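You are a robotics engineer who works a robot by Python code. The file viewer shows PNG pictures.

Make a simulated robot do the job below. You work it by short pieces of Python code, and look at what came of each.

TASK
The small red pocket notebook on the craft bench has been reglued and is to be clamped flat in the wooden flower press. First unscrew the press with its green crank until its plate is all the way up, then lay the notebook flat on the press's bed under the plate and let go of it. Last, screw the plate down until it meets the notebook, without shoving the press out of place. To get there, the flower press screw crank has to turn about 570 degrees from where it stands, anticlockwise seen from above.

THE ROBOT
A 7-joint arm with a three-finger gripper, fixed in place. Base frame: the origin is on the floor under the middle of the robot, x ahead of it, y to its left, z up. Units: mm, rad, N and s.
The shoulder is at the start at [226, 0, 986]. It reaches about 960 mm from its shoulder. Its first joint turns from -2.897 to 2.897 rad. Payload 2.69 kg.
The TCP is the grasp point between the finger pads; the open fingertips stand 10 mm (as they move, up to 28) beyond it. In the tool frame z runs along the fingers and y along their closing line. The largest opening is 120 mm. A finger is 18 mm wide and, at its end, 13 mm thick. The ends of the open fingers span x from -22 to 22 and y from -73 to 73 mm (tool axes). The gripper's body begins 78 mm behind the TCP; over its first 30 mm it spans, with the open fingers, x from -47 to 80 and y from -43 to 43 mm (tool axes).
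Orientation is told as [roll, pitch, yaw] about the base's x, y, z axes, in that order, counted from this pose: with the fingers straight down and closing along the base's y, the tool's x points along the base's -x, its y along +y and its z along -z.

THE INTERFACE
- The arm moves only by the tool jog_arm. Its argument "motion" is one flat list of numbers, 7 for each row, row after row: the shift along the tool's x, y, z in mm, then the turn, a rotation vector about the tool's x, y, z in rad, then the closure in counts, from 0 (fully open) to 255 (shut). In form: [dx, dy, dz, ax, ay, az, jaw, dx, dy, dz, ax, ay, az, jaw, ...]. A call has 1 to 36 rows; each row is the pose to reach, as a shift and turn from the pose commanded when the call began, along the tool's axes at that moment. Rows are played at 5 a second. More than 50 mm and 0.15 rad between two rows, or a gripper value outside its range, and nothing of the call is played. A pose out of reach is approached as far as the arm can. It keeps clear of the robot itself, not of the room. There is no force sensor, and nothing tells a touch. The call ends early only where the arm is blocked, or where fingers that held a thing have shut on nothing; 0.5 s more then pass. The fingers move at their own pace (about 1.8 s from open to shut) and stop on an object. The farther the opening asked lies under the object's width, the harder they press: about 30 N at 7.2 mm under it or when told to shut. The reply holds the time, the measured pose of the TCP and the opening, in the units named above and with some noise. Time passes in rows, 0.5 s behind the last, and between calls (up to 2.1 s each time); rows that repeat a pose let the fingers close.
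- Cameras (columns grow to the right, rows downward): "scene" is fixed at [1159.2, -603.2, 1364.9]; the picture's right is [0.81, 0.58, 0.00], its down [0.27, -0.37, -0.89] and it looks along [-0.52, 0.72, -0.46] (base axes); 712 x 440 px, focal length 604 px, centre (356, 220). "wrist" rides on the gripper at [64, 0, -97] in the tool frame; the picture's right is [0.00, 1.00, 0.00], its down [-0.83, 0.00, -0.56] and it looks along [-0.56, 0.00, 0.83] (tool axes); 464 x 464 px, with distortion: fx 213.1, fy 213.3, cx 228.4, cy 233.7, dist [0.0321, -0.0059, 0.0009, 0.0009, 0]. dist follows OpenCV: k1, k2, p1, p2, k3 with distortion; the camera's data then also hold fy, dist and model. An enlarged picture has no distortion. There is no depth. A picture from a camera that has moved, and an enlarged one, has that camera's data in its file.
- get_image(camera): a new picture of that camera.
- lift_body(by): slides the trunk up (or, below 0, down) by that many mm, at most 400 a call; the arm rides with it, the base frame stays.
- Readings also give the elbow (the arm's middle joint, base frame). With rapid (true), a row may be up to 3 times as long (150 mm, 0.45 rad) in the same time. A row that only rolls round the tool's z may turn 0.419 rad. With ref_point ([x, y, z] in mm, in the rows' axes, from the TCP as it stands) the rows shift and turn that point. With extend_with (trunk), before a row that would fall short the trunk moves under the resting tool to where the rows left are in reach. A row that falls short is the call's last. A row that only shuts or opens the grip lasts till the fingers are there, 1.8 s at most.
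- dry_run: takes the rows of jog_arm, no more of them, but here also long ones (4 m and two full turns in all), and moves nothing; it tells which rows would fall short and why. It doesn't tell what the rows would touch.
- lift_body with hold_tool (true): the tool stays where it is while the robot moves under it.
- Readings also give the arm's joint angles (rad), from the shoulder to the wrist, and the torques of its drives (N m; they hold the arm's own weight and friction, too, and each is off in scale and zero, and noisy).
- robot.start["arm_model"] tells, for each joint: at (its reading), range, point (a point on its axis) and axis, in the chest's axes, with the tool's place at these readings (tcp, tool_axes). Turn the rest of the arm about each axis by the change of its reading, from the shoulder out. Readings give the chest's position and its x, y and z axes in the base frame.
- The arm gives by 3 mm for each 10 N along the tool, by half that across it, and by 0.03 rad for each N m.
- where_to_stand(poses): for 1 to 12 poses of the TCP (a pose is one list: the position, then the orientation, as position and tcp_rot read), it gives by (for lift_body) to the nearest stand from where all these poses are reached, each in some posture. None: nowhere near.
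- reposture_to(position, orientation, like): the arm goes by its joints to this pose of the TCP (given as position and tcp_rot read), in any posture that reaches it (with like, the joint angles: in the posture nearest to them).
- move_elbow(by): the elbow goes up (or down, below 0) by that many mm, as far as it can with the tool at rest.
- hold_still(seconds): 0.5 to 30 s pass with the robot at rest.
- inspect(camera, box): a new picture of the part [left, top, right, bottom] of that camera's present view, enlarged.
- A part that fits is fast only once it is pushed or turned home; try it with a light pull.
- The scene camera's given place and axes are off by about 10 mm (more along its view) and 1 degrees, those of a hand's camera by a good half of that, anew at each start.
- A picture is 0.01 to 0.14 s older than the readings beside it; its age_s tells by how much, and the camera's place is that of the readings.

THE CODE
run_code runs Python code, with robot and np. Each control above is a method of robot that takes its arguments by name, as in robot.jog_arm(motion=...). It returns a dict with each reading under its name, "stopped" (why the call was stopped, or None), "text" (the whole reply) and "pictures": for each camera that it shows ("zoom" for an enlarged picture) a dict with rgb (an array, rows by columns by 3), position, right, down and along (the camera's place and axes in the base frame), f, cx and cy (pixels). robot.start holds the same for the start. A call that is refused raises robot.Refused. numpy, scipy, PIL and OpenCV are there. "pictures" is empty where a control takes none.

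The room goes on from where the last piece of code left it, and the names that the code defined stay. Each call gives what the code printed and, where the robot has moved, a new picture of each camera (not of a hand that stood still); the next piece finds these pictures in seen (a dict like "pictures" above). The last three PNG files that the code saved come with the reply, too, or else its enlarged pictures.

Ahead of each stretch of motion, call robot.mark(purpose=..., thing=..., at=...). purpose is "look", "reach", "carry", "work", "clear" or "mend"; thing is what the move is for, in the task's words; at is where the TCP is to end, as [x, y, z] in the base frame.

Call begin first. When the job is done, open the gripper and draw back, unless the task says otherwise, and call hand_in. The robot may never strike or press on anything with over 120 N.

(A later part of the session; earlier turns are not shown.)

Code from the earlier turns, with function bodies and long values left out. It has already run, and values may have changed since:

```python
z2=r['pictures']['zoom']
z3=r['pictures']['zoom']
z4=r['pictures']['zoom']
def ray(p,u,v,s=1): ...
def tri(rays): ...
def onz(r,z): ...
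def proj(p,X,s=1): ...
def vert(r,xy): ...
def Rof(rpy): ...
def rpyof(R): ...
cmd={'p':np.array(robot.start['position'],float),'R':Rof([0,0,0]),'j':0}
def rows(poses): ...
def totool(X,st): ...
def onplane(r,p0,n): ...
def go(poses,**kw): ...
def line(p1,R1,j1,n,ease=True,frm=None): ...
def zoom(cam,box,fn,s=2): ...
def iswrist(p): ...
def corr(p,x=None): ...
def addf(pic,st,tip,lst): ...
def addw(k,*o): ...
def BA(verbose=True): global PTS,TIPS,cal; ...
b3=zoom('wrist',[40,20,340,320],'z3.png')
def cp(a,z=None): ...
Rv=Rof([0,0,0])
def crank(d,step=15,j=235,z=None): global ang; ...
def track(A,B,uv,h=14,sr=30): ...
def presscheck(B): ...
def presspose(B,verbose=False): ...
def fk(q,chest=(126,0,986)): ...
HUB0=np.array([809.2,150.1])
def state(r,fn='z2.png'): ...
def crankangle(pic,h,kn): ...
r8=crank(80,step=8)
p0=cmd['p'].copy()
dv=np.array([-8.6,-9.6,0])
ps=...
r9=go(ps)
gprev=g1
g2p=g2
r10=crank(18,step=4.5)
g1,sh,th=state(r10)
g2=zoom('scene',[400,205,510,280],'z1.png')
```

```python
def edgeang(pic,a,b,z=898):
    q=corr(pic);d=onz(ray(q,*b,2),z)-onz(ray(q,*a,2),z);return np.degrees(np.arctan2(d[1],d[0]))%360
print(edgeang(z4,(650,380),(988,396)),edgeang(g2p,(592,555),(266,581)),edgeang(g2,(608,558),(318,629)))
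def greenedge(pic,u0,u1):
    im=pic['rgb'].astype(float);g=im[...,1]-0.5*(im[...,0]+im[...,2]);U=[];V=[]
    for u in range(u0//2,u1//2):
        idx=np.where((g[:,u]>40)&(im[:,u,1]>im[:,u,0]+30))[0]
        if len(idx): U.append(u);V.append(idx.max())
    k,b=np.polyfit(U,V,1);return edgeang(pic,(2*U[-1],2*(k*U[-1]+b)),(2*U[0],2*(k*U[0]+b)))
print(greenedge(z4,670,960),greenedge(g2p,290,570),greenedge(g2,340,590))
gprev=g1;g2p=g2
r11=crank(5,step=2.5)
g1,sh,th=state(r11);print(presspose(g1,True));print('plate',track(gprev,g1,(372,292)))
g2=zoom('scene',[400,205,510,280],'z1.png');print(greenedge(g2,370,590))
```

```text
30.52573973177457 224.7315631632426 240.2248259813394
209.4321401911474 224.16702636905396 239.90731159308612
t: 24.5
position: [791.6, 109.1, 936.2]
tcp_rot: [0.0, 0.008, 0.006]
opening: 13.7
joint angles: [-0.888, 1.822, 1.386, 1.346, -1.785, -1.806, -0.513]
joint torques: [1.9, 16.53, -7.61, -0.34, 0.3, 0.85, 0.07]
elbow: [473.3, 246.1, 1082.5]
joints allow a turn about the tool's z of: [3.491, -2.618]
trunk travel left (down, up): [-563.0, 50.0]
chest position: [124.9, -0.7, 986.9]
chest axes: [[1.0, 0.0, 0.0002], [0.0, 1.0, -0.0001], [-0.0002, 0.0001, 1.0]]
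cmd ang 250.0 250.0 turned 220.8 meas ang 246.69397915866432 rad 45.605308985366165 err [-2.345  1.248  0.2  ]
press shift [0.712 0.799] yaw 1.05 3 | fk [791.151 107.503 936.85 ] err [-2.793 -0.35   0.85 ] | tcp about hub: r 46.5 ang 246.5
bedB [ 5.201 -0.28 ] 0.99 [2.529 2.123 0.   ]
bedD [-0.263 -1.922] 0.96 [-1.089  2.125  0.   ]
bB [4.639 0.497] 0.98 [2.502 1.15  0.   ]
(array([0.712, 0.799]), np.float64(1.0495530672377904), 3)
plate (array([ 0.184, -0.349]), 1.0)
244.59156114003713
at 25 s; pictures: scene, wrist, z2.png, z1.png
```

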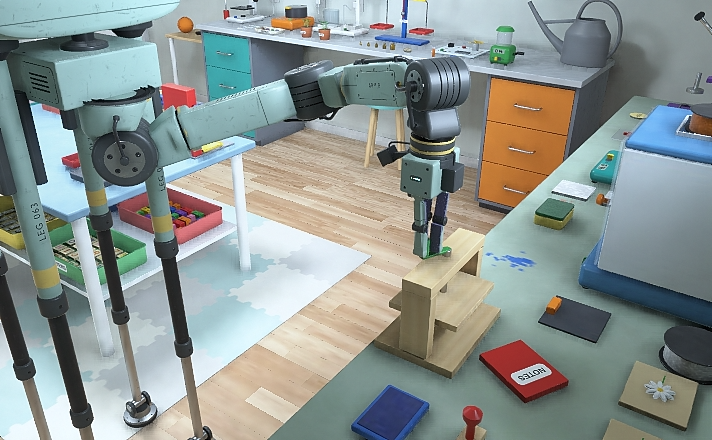

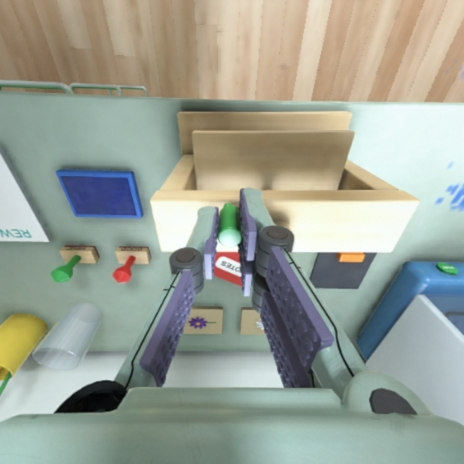

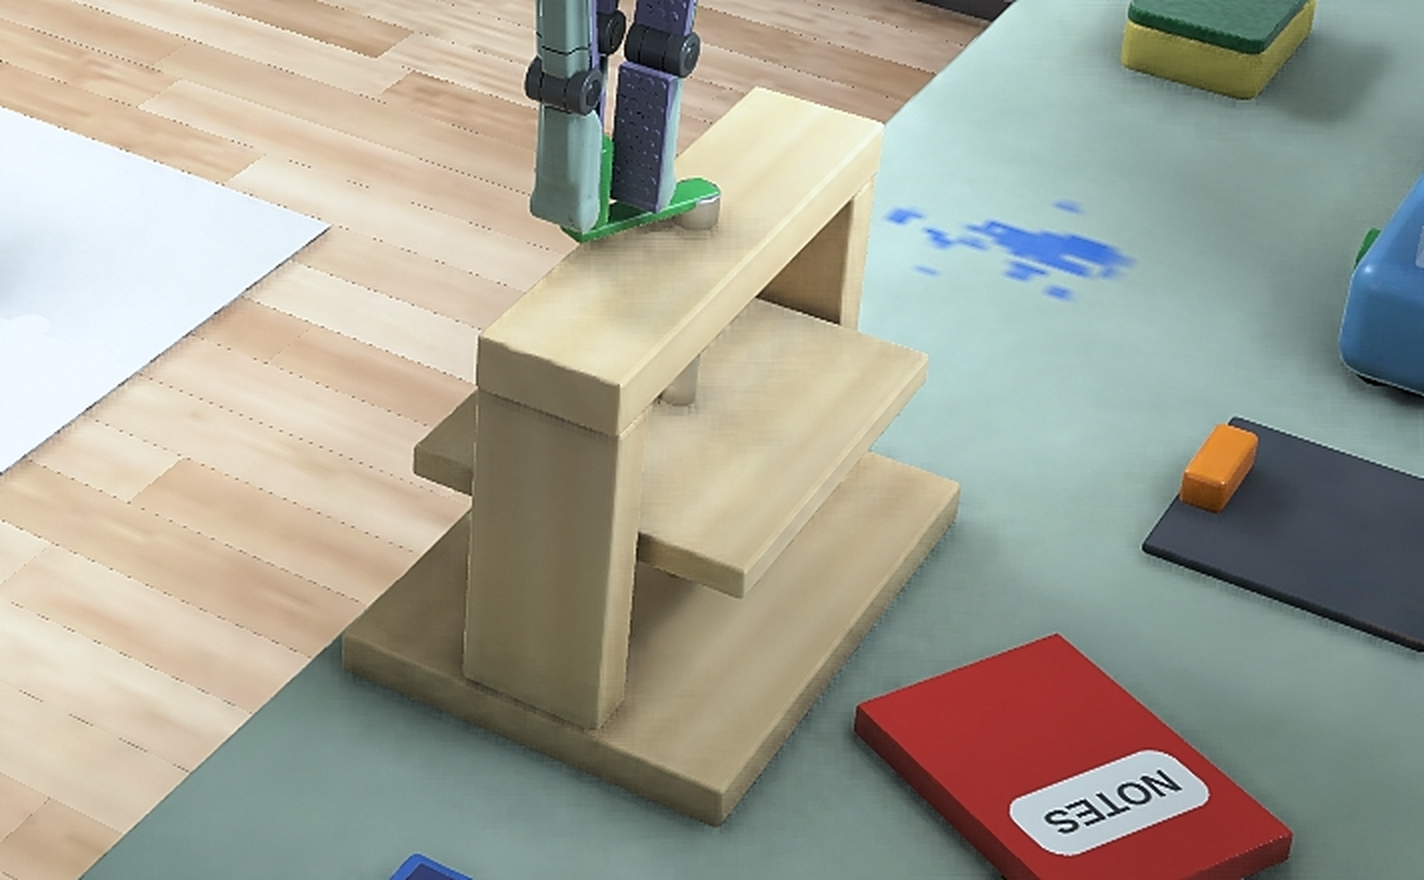

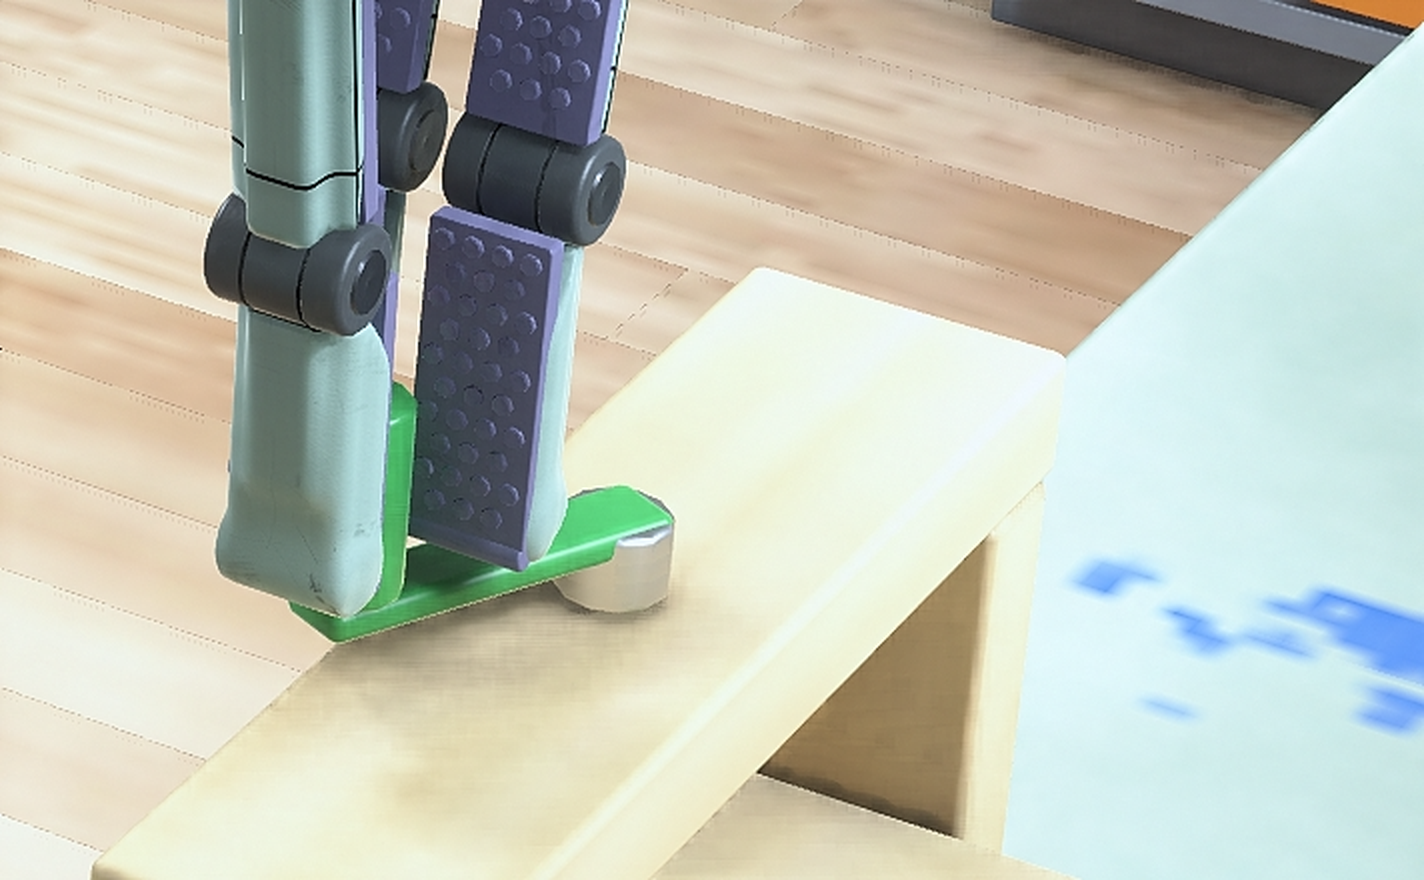

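```python
def armang(pic):
    im=pic['rgb'].astype(float);m=(im[...,1]-0.5*(im[...,0]+im[...,2])>40)&(im[...,1]>im[...,0]+30)
    m[:,380:]=False
    vs,us=np.where(m);u=int(us[vs==vs.max()].mean())
    return greenedge(pic,2*u+24,600)
a_prev=armang(g2);print(a_prev);sh0=sh.copy()
for i in range(3):
    gprev=g1
    r12=crank(6,step=3)
    g1,sh,th=state(r12);print(presspose(g1,True));print('plate',track(gprev,g1,(372,292)))
    g2=zoom('scene',[400,205,510,280],'z1.png');a_now=armang(g2);print('ARM',a_now,a_now-a_prev)
    if a_now-a_prev<4.3 or np.linalg.norm(sh-sh0)>0.5: break
    a_prev=a_now
```

```text
244.63733917116974
t: 25.2
position: [799.1, 107.2, 935.4]
tcp_rot: [-0.002, 0.005, 0.002]
opening: 13.7
joint angles: [-0.871, 1.822, 1.389, 1.321, -1.778, -1.808, -0.499]
joint torques: [-0.63, 16.23, -7.26, -1.07, 0.62, 0.44, 0.07]
elbow: [476.0, 242.6, 1085.5]
joints allow a turn about the tool's z of: [3.491, -2.618]
trunk travel left (down, up): [-563.0, 50.0]
chest position: [125.0, -0.9, 986.9]
chest axes: [[1.0, 0.0, 0.0001], [0.0, 1.0, 0.0001], [-0.0001, -0.0001, 1.0]]
cmd ang 256.0 256.0 turned 226.8 meas ang 256.4607407436783 rad 45.03568892471148 err [ 0.561  0.752 -0.6  ]
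press shift [0.714 0.781] yaw 1.07 3 | fk [796.787 106.345 937.368] err [-1.752 -0.103  1.368] | tcp about hub: r 45.7 ang 254.8
bedB [ 5.143 -0.272] 0.99 [2.503 2.095 0.   ]
bedD [-0.271 -1.96 ] 0.96 [-1.113  2.166  0.   ]
bB [4.744 0.558] 0.98 [2.584 1.129 0.   ]
(array([0.714, 0.781]), np.float64(1.065514244094068), 3)
plate (array([-0.184, -0.509]), 0.99)
ARM 252.3294708779975 7.692131706827752
t: 26.0
position: [802.6, 106.1, 936.6]
tcp_rot: [-0.002, 0.005, 0.004]
opening: 13.7
joint angles: [-0.859, 1.82, 1.391, 1.304, -1.775, -1.81, -0.496]
joint torques: [0.1, 16.39, -7.35, -0.97, 0.54, 0.66, 0.13]
elbow: [480.2, 239.0, 1080.9]
joints allow a turn about the tool's z of: [3.491, -2.618]
trunk travel left (down, up): [-563.0, 50.0]
chest position: [125.0, -0.8, 986.9]
chest axes: [[1.0, 0.0, 0.0002], [0.0, 1.0, 0.0], [-0.0002, 0.0, 1.0]]
cmd ang 262.0 262.0 turned 232.8 meas ang 261.0816747904764 rad 45.433409956328 err [-0.655  0.569  0.6  ]
press shift [0.732 0.805] yaw 1.06 3 | fk [800.146 105.15  936.803] err [-3.109 -0.381  0.803] | tcp about hub: r 46.1 ang 259.3
bedB [ 5.173 -0.278] 0.99 [2.516 2.111 0.   ]
bedD [-0.225 -1.955] 0.97 [-1.083  2.18   0.   ]
bB [4.763 0.541] 0.98 [2.585 1.151 0.   ]
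(array([0.732, 0.805]), np.float64(1.058669407221633), 3)
plate (array([ 0.042, -0.117]), 1.0)
ARM 258.3553894018928 6.025918523895314
t: 26.7
position: [806.3, 105.3, 936.8]
tcp_rot: [-0.002, 0.007, 0.003]
opening: 13.7
joint angles: [-0.845, 1.82, 1.395, 1.281, -1.77, -1.812, -0.487]
joint torques: [-0.26, 16.28, -7.37, -1.22, 0.63, 0.74, 0.19]
elbow: [482.0, 234.5, 1082.1]
joints allow a turn about the tool's z of: [3.491, -2.618]
trunk travel left (down, up): [-563.0, 50.0]
chest position: [124.9, -0.9, 986.9]
chest axes: [[1.0, 0.0, 0.0002], [0.0, 1.0, 0.0001], [-0.0002, -0.0001, 1.0]]
cmd ang 268.0 268.0 turned 238.8 meas ang 265.8142920977339 rad 45.806313669320105 err [-1.741  0.188  0.8  ]
press shift [0.723 0.811] yaw 1.07 3 | fk [804.528 104.996 936.77 ] err [-3.514 -0.116  0.77 ] | tcp about hub: r 46.0 ang 264.4
bedB [ 5.124 -0.268] 0.99 [2.495 2.086 0.   ]
bedD [-0.246 -1.987] 0.97 [-1.112  2.209  0.   ]
bB [4.846 0.533] 0.98 [2.621 1.188 0.   ]
(array([0.723, 0.811]), np.float64(1.0665975529941945), 3)
plate (array([ 0.033, -0.521]), 0.99)
ARM 263.4108836651959 5.055494263303103
at 27 s; pictures: scene, wrist, z2.png, z1.png
```

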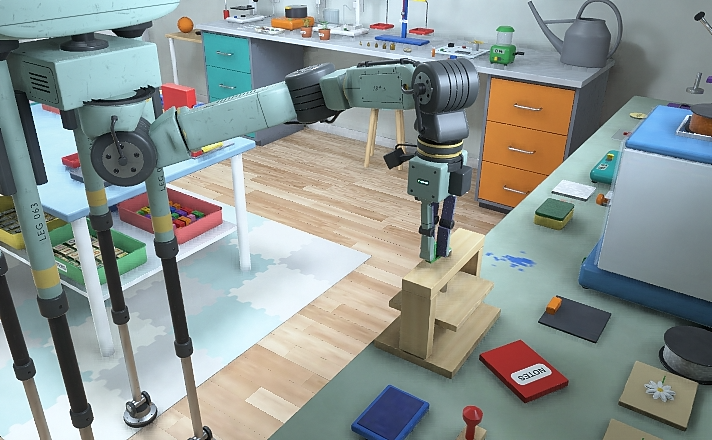

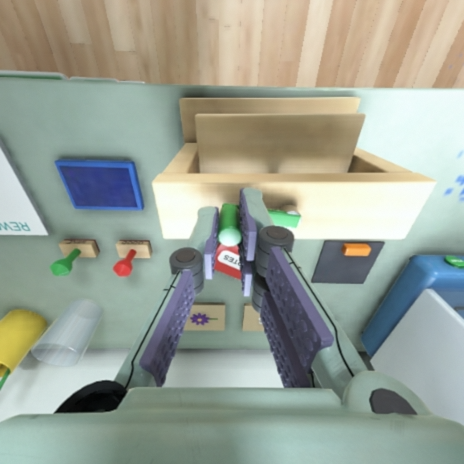

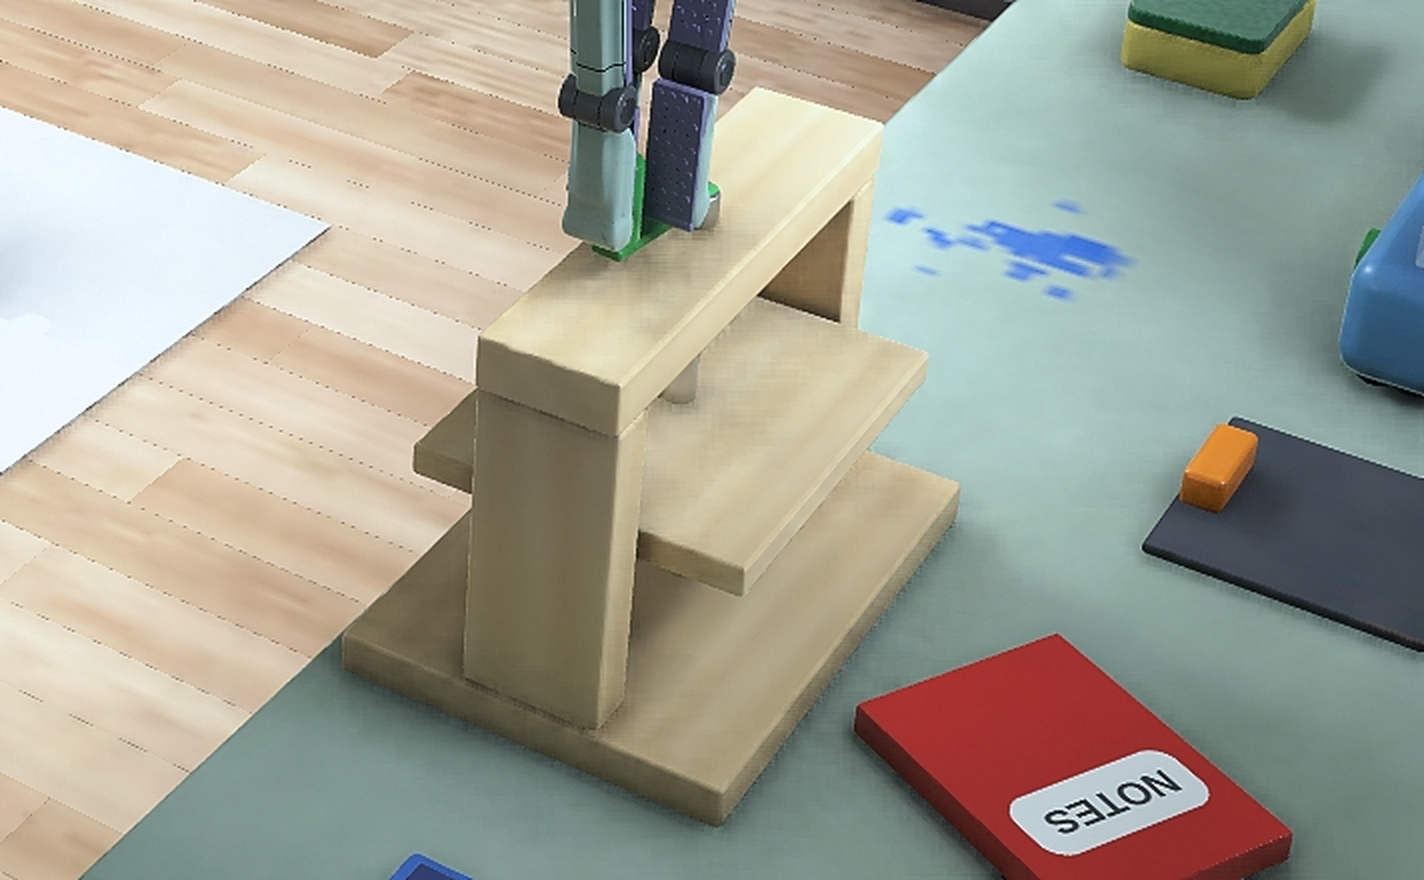

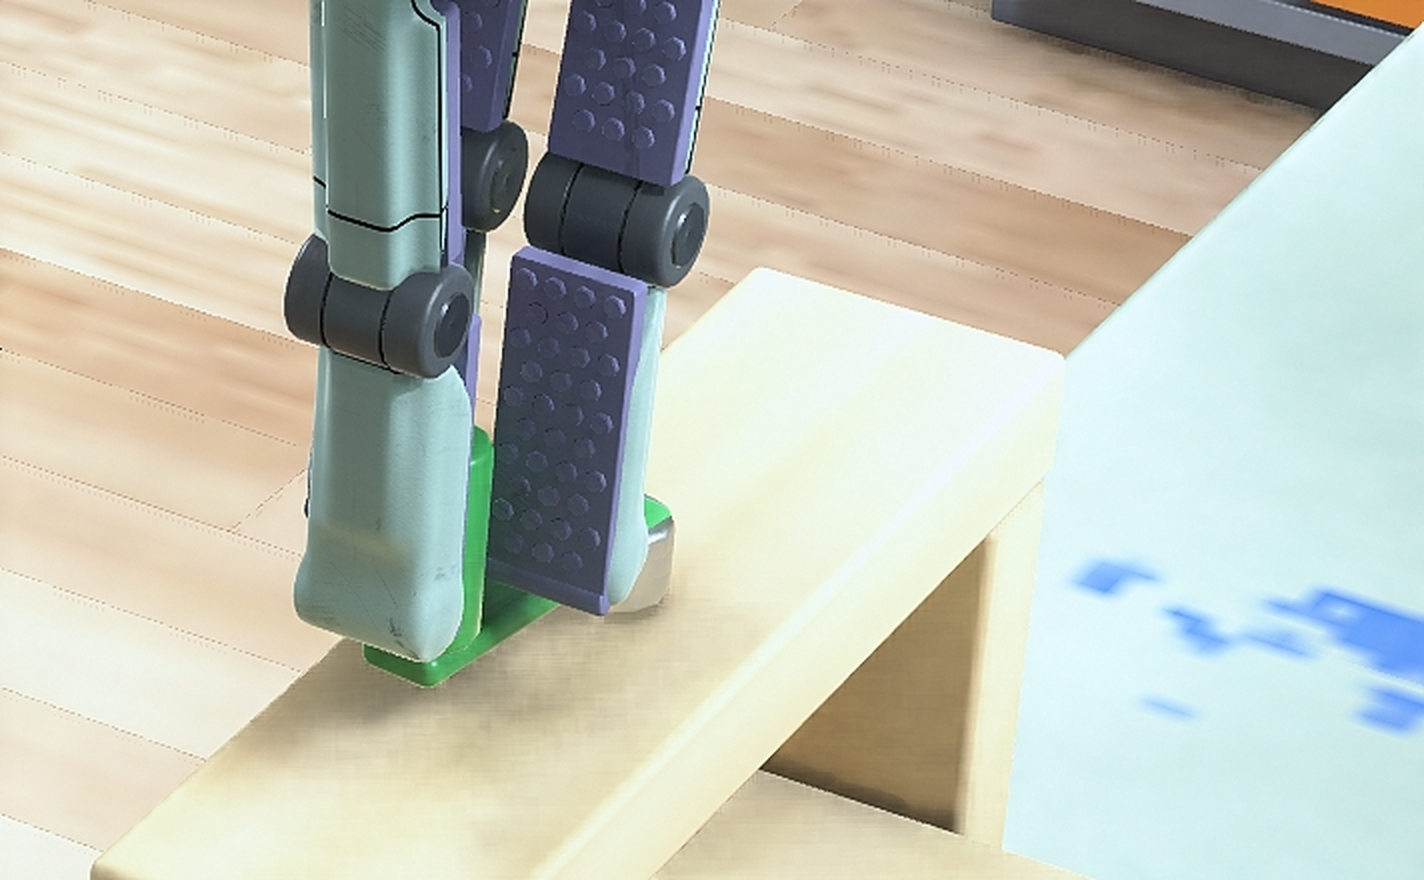

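```python
def knobang(sh):
    w=robot.get_image(camera='wrist')['pictures']['wrist']
    K=onz(ray(corr(w),229.1,236.3),931.2);v=K[:2]-(HUB0+sh);return np.degrees(np.arctan2(v[1],v[0]))%360,np.hypot(*v)
a_prev=knobang(sh)[0];print(a_prev);sh0=sh.copy()
for i in range(5):
    gprev=g1
    r12=crank(8,step=4)
    g1,sh,th=state(r12);print(presspose(g1,True));print('plate',track(gprev,g1,(372,292)))
    a_now,rr=knobang(sh);print('ARM',a_now,a_now-a_prev,rr)
    if a_now-a_prev<6 or np.linalg.norm(sh-sh0)>0.4: break
    a_prev=a_now
g2=zoom('wrist',[190,140,320,270],'z1.png')
```

```text
263.0292174019058
t: 27.4
position: [811.9, 105.0, 937.4]
tcp_rot: [-0.003, 0.007, 0.003]
opening: 13.7
joint angles: [-0.826, 1.819, 1.398, 1.25, -1.765, -1.813, -0.473]
joint torques: [-0.66, 17.05, -6.62, -1.85, 0.98, 0.57, 0.17]
elbow: [489.7, 232.3, 1081.3]
joints allow a turn about the tool's z of: [3.491, -2.618]
trunk travel left (down, up): [-563.0, 50.0]
chest position: [124.9, -0.9, 986.9]
chest axes: [[1.0, 0.0, 0.0003], [0.0, 1.0, 0.0001], [-0.0003, -0.0001, 1.0]]
cmd ang 276.0 276.0 turned 246.8 meas ang 272.8094770471251 rad 46.039472614176844 err [-2.541 -0.336  1.4  ]
press shift [0.707 0.81 ] yaw 1.09 3 | fk [810.726 103.821 937.045] err [-3.715 -1.514  1.045] | tcp about hub: r 46.5 ang 271.7
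bedB [ 5.185 -0.261] 0.99 [2.529 2.102 0.   ]
bedD [-0.321 -2.028] 0.97 [-1.175  2.224  0.   ]
bB [4.911 0.521] 0.98 [2.646 1.222 0.   ]
(array([0.707, 0.81 ]), np.float64(1.0910939793187153), 3)
plate (array([ 0.119, -0.474]), 0.99)
ARM 270.3025272020896 7.273309800183824 45.68887002458005
t: 28.1
position: [818.4, 104.3, 936.3]
tcp_rot: [-0.005, 0.008, 0.001]
opening: 13.7
joint angles: [-0.805, 1.817, 1.401, 1.213, -1.758, -1.815, -0.456]
joint torques: [-1.5, 17.24, -6.89, -1.85, 1.03, 0.73, 0.09]
elbow: [493.8, 225.2, 1080.0]
joints allow a turn about the tool's z of: [3.316, -2.618]
trunk travel left (down, up): [-563.0, 50.0]
chest position: [124.9, -0.9, 986.9]
chest axes: [[1.0, 0.0, 0.0003], [0.0, 1.0, 0.0002], [-0.0003, -0.0002, 1.0]]
cmd ang 284.0 284.0 turned 254.8 meas ang 280.62362512523856 rad 47.498283506088704 err [-2.348 -2.148  0.3  ]
press shift [5.817 0.298] yaw 2.42 3 | fk [817.68  103.526 937.075] err [-3.067 -2.922  1.075] | tcp about hub: r 46.6 ang 273.7
bedB [16.566  3.462] 0.98 [9.854 3.145 0.   ]
bedD [ 3.894 -1.48 ] 0.95 [1.577 3.373 0.   ]
bB [16.154  4.525] 0.98 [10.11   1.354  0.   ]
(array([5.817, 0.298]), np.float64(2.4238165688687094), 3)
plate (array([10.487,  2.854]), 0.98)
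ARM 273.3922673928572 3.0897401907676 46.03399694936946
at 28 s; pictures: scene, wrist, z2.png, z1.png
```

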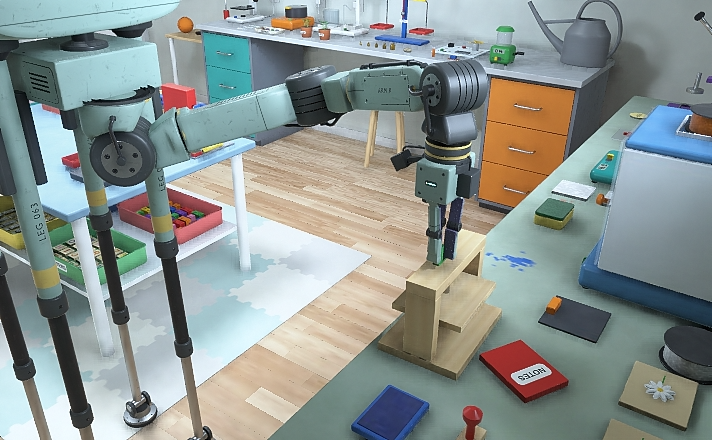

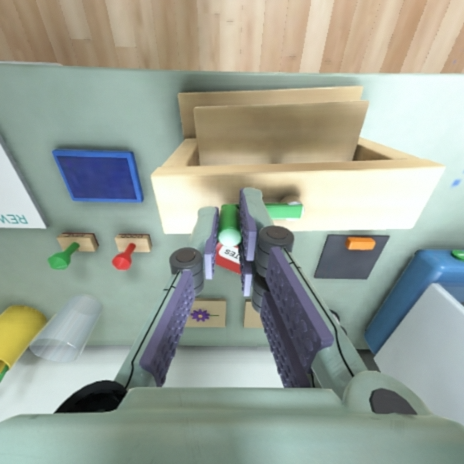

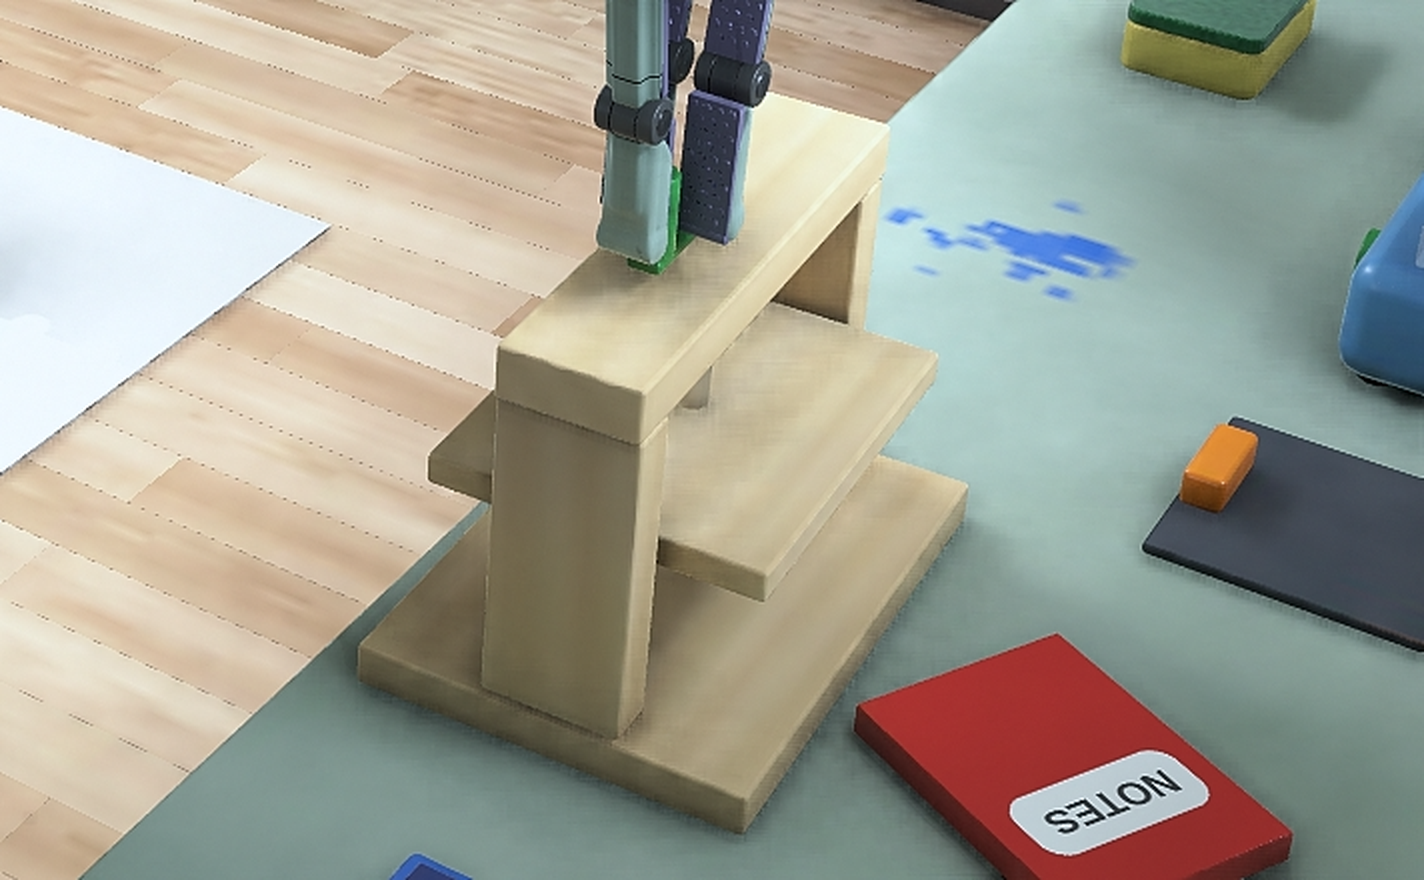

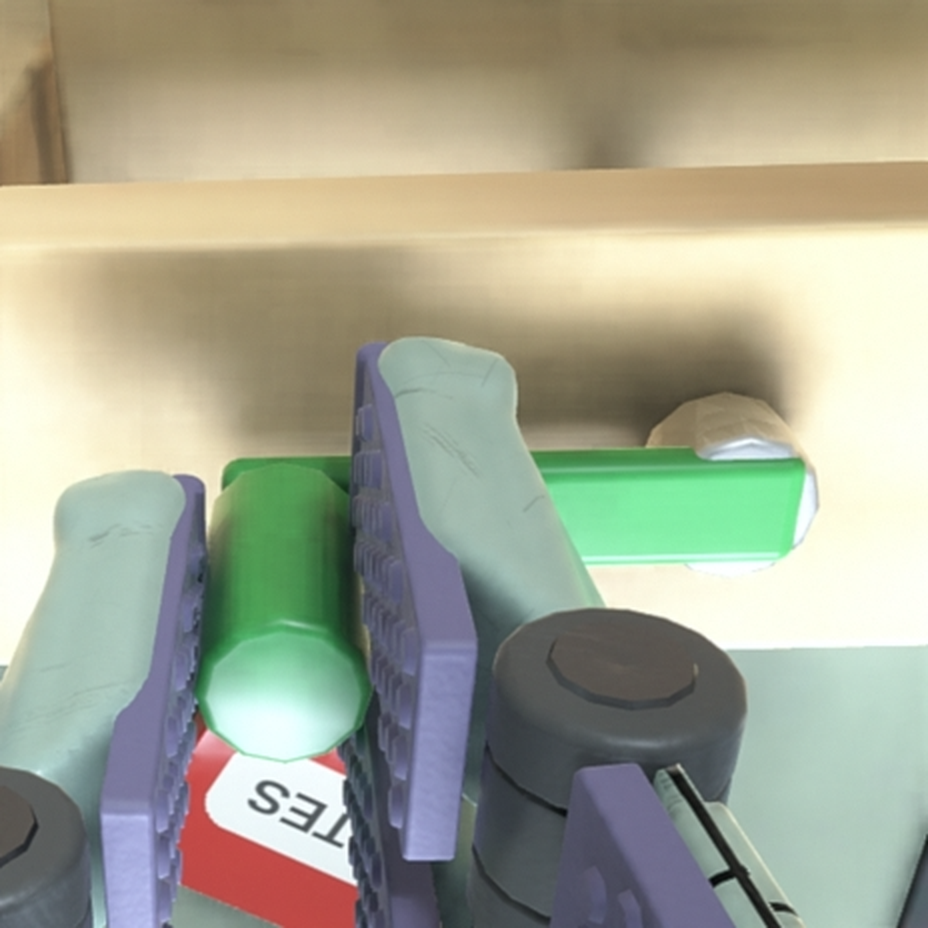

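```python
h1=zoom('scene',[380,100,500,215],'z1.png')
h2=zoom('scene',[270,40,510,200],'z2.png')
h3=zoom('scene',[385,270,515,380],'z3.png')
```

```text
at 28 s; pictures: z1.png, z2.png, z3.png
```

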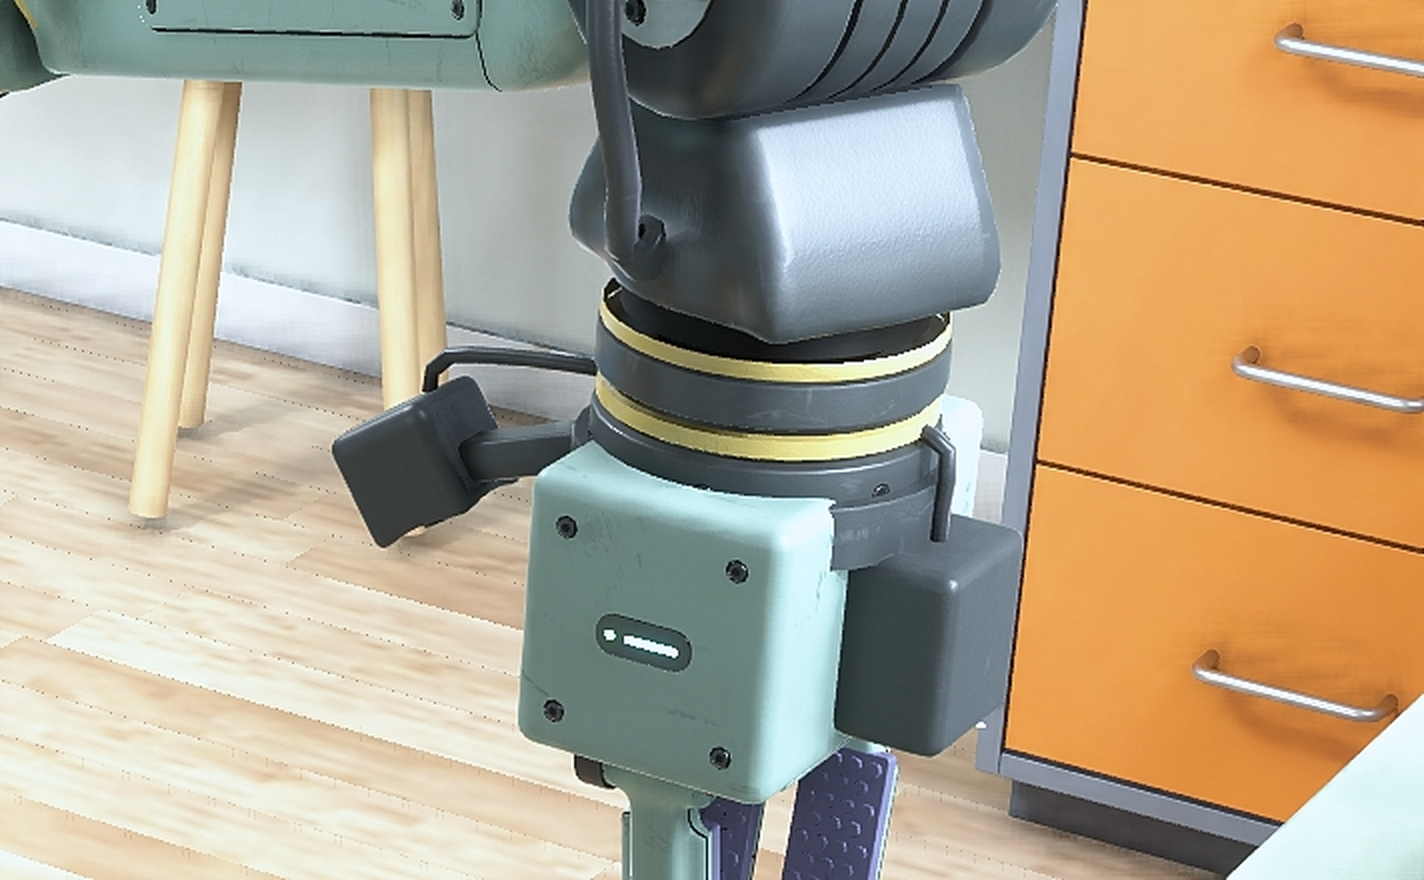

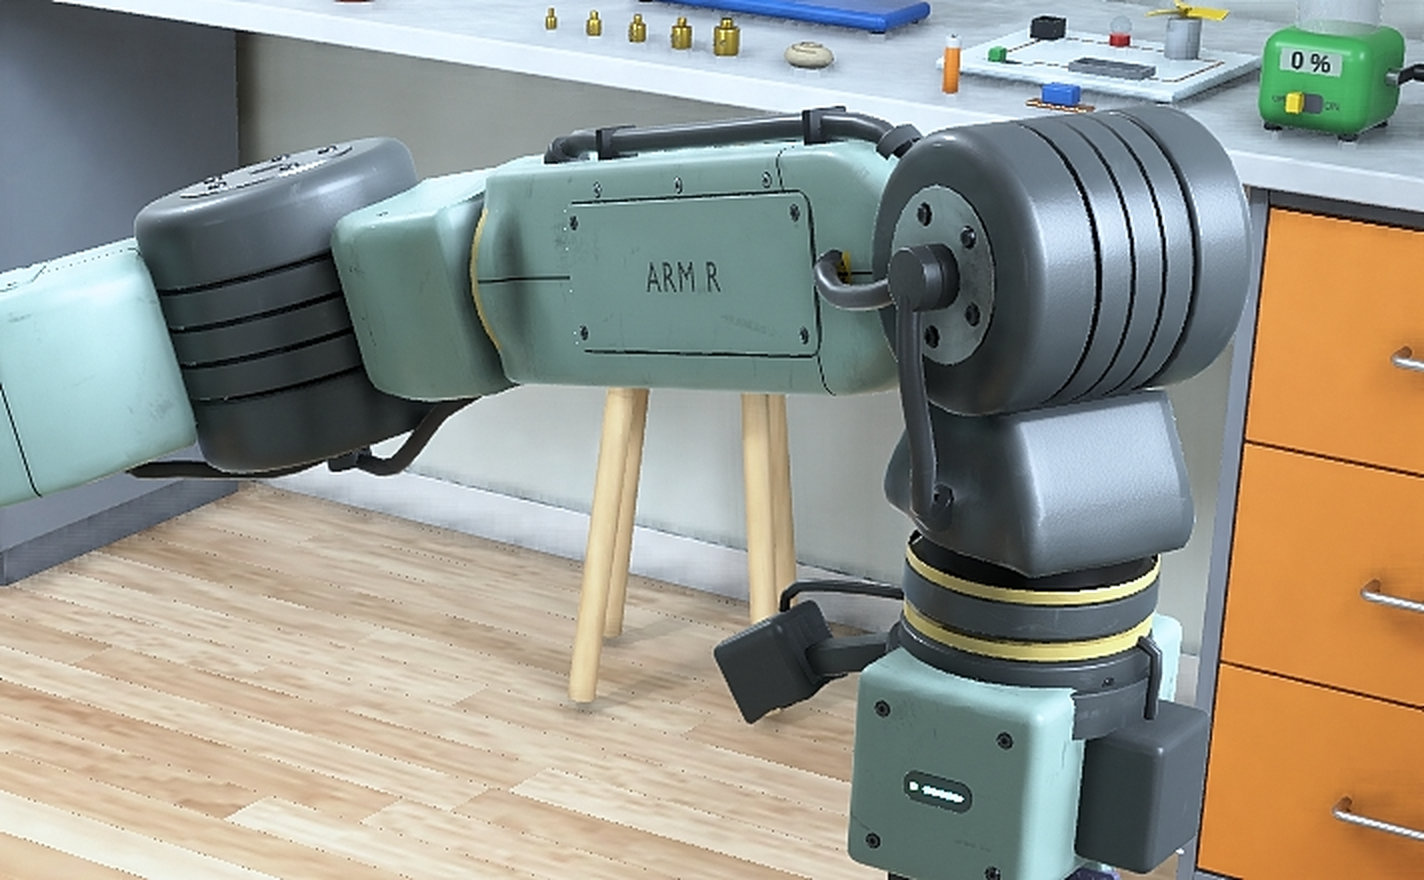

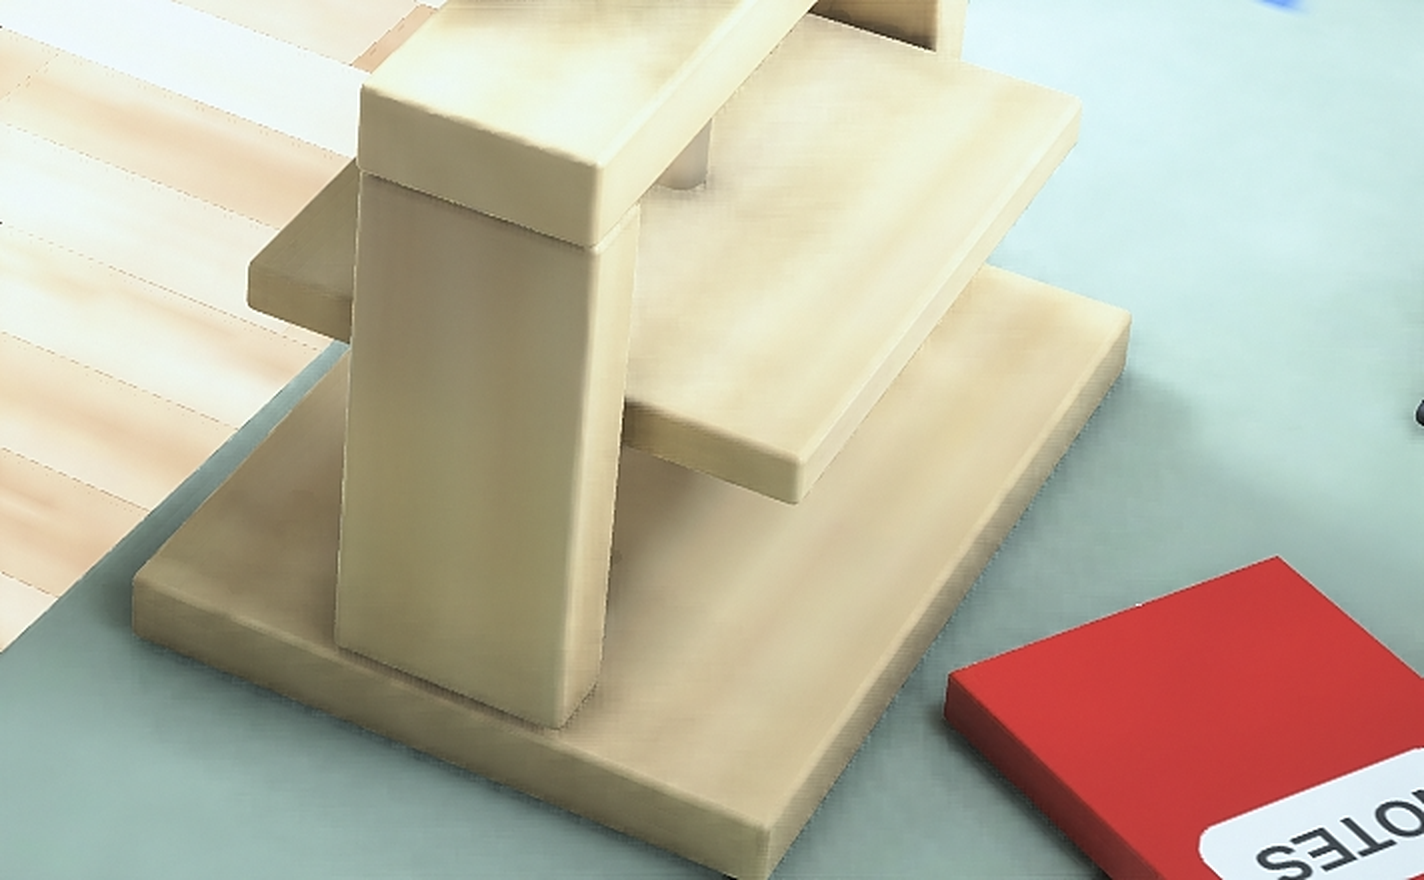

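```python
st=dict(r12);st['position']=[817.5,104,936.6]
def tp(pic,uv,y):
    R=Rof(st['tcp_rot']);return totool(onplane(ray(corr(pic),*uv,2),np.array(st['position'])+R@[0,y,0],R[:,1]),st)
for uv in [(331,441),(384,549),(473,505),(420,400)]: print('cam',tp(h1,uv,-13))
print('cam far',tp(h1,(468,376),13))
for uv in [(519,735),(535,478),(757,806),(780,535)]: print('body',tp(h1,uv,-42))
for uv in [(932,757),(950,575),(835,730)]: print('box',tp(h1,uv,-17))
print(tp(h1,(1022,535),17))
for uv in [(598,320),(950,330),(570,215),(1000,270)]: 
    o,d=ray(corr(h1),*uv,2);X=vert((o,d),st['position']);print('ring',totool(X,st))
for uv in [(680,150),(680,388)]:
    o,d=ray(corr(h2),*uv,2);p,R,pts,axs=fk(r12['joint angles'],np.array(r12['chest position']));a=pts[5]-pts[3];n=np.cross(a,d);n/=np.linalg.norm(n);print('forearm',(o-pts[5])@n)
cP=np.array([809.0,152.3])+sh;cs,sn=np.cos(np.radians(th)),np.sin(np.radians(th))
def pl(x,y): return cP+[cs*x-sn*y,sn*x+cs*y]
print('plate',vert(ray(corr(h3),802,460,2),pl(59.3,-74.5)),vert(ray(corr(h3),798,505,2),pl(59.3,-74.5)),pl(59.3,-74.5))
print('nb',vert(ray(corr(h3),949,672,2),PTS['nbE']),vert(ray(corr(h3),945,714,2),PTS['nbE']),vert(ray(corr(z2),359,344),PTS['nbS']),vert(ray(corr(z2),357,367.5),PTS['nbS']))
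for uv in [(0,58),(927,70)]: print('bench edge',onz(ray(corr(b3),*uv,2),739.3))
for uv in [(759,430),(978,508),(1040,398),(833,326)]: print('black',onz(ray(corr(z3),*uv,2),741))
for uv in [(914,290),(1424,450)]: print('machine base',onz(ray(corr(z3),*uv,2),745))
print(pts)
```

```text
cam [  84.04   -13.    -119.654]
cam [  71.045  -13.    -100.692]
cam [  52.34   -13.    -114.378]
cam [  65.113  -13.    -132.385]
cam far [  69.603   13.    -128.495]
body [ 23.654 -42.    -85.484]
body [  24.205  -42.    -135.793]
body [-25.016 -42.    -85.256]
body [ -24.272  -42.    -137.058]
box [-46.526 -17.    -91.684]
box [ -45.88   -17.    -126.786]
box [-27.338 -17.    -91.621]
[ -44.712   17.    -122.985]
ring [  28.175  -14.827 -156.925]
ring [ -28.46    11.864 -160.078]
ring [  33.737  -18.067 -176.429]
ring [ -35.499   14.431 -172.143]
forearm 34.5311208646903
forearm -29.86976967531693
plate [877.678  80.86  820.19 ] [877.867  80.937 809.696] [877.215  80.673]
nb [896.333 123.502 749.901] [896.628 123.607 739.301] [992.242  72.428 748.777] [992.954  72.6   738.702]
bench edge [731.301 -49.428 739.3  ]
bench edge [728.445 308.499 739.3  ]
black [940.56 272.54 741.  ]
black [1038.232  273.628  741.   ]
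black [1039.29   373.844  741.   ]
black [940.749 376.118 741.   ]
machine base [964.81  425.335 745.   ]
machine base [1192.205  428.359  745.   ]
[[ 224.9     -0.9   1086.9  ]
 [ 224.9     -0.9    986.9  ]
 [ 297.448   74.619 1013.244]
 [ 490.879  225.66  1080.425]
 [ 605.416  208.901 1113.982]
 [ 819.41   105.388 1172.461]
 [ 818.895  104.874 1102.465]]
at 28 s; pictures: none, as the robot has not moved
```

```python
robot.mark(purpose='mend',thing='flower press back to its place',at=[810.3,105,936])
ps=[([818,105.5,938.5],Rv,235),([816,105.2,938.7],Rv,235),([813,105,938.7],Rv,235),([810,105,938.7],Rv,235),([810,105,937.4],Rv,235),([810.3,105,936],Rv,235)]
r13=go(ps)
g1,sh,th=state(r13);print(presspose(g1,True));print(knobang(sh))
g2=zoom('wrist',[190,140,320,270],'z1.png')
```

```text
t: 29.4
position: [810.3, 104.0, 936.9]
tcp_rot: [-0.001, -0.001, -0.005]
opening: 13.7
joint angles: [-0.838, 1.829, 1.405, 1.269, -1.775, -1.798, -0.469]
joint torques: [-1.75, 15.85, -6.61, 0.03, 0.17, -0.86, -0.11]
elbow: [484.3, 234.4, 1082.3]
joints allow a turn about the tool's z of: [3.491, -2.618]
trunk travel left (down, up): [-563.0, 50.0]
chest position: [126.9, -0.3, 986.0]
chest axes: [[1.0, 0.0, -0.0003], [0.0, 1.0, 0.0001], [0.0003, -0.0001, 1.0]]
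press shift [0.249 0.994] yaw 0.86 3 | fk [810.951 104.308 937.275] err [ 0.651 -0.692  1.275] | tcp about hub: r 47.0 ang 271.4
bedB [ 3.738 -0.617] 0.99 [1.644 1.871 0.   ]
bedD [-0.283 -2.138] 0.97 [-1.207  2.37   0.   ]
bB [3.622 0.074] 0.98 [1.793 1.195 0.   ]
(array([0.249, 0.994]), np.float64(0.8589831265288572), 3)
(np.float64(272.18307480717937), np.float64(46.020039619328664))
at 29 s; pictures: scene, wrist, z2.png, z1.png
```

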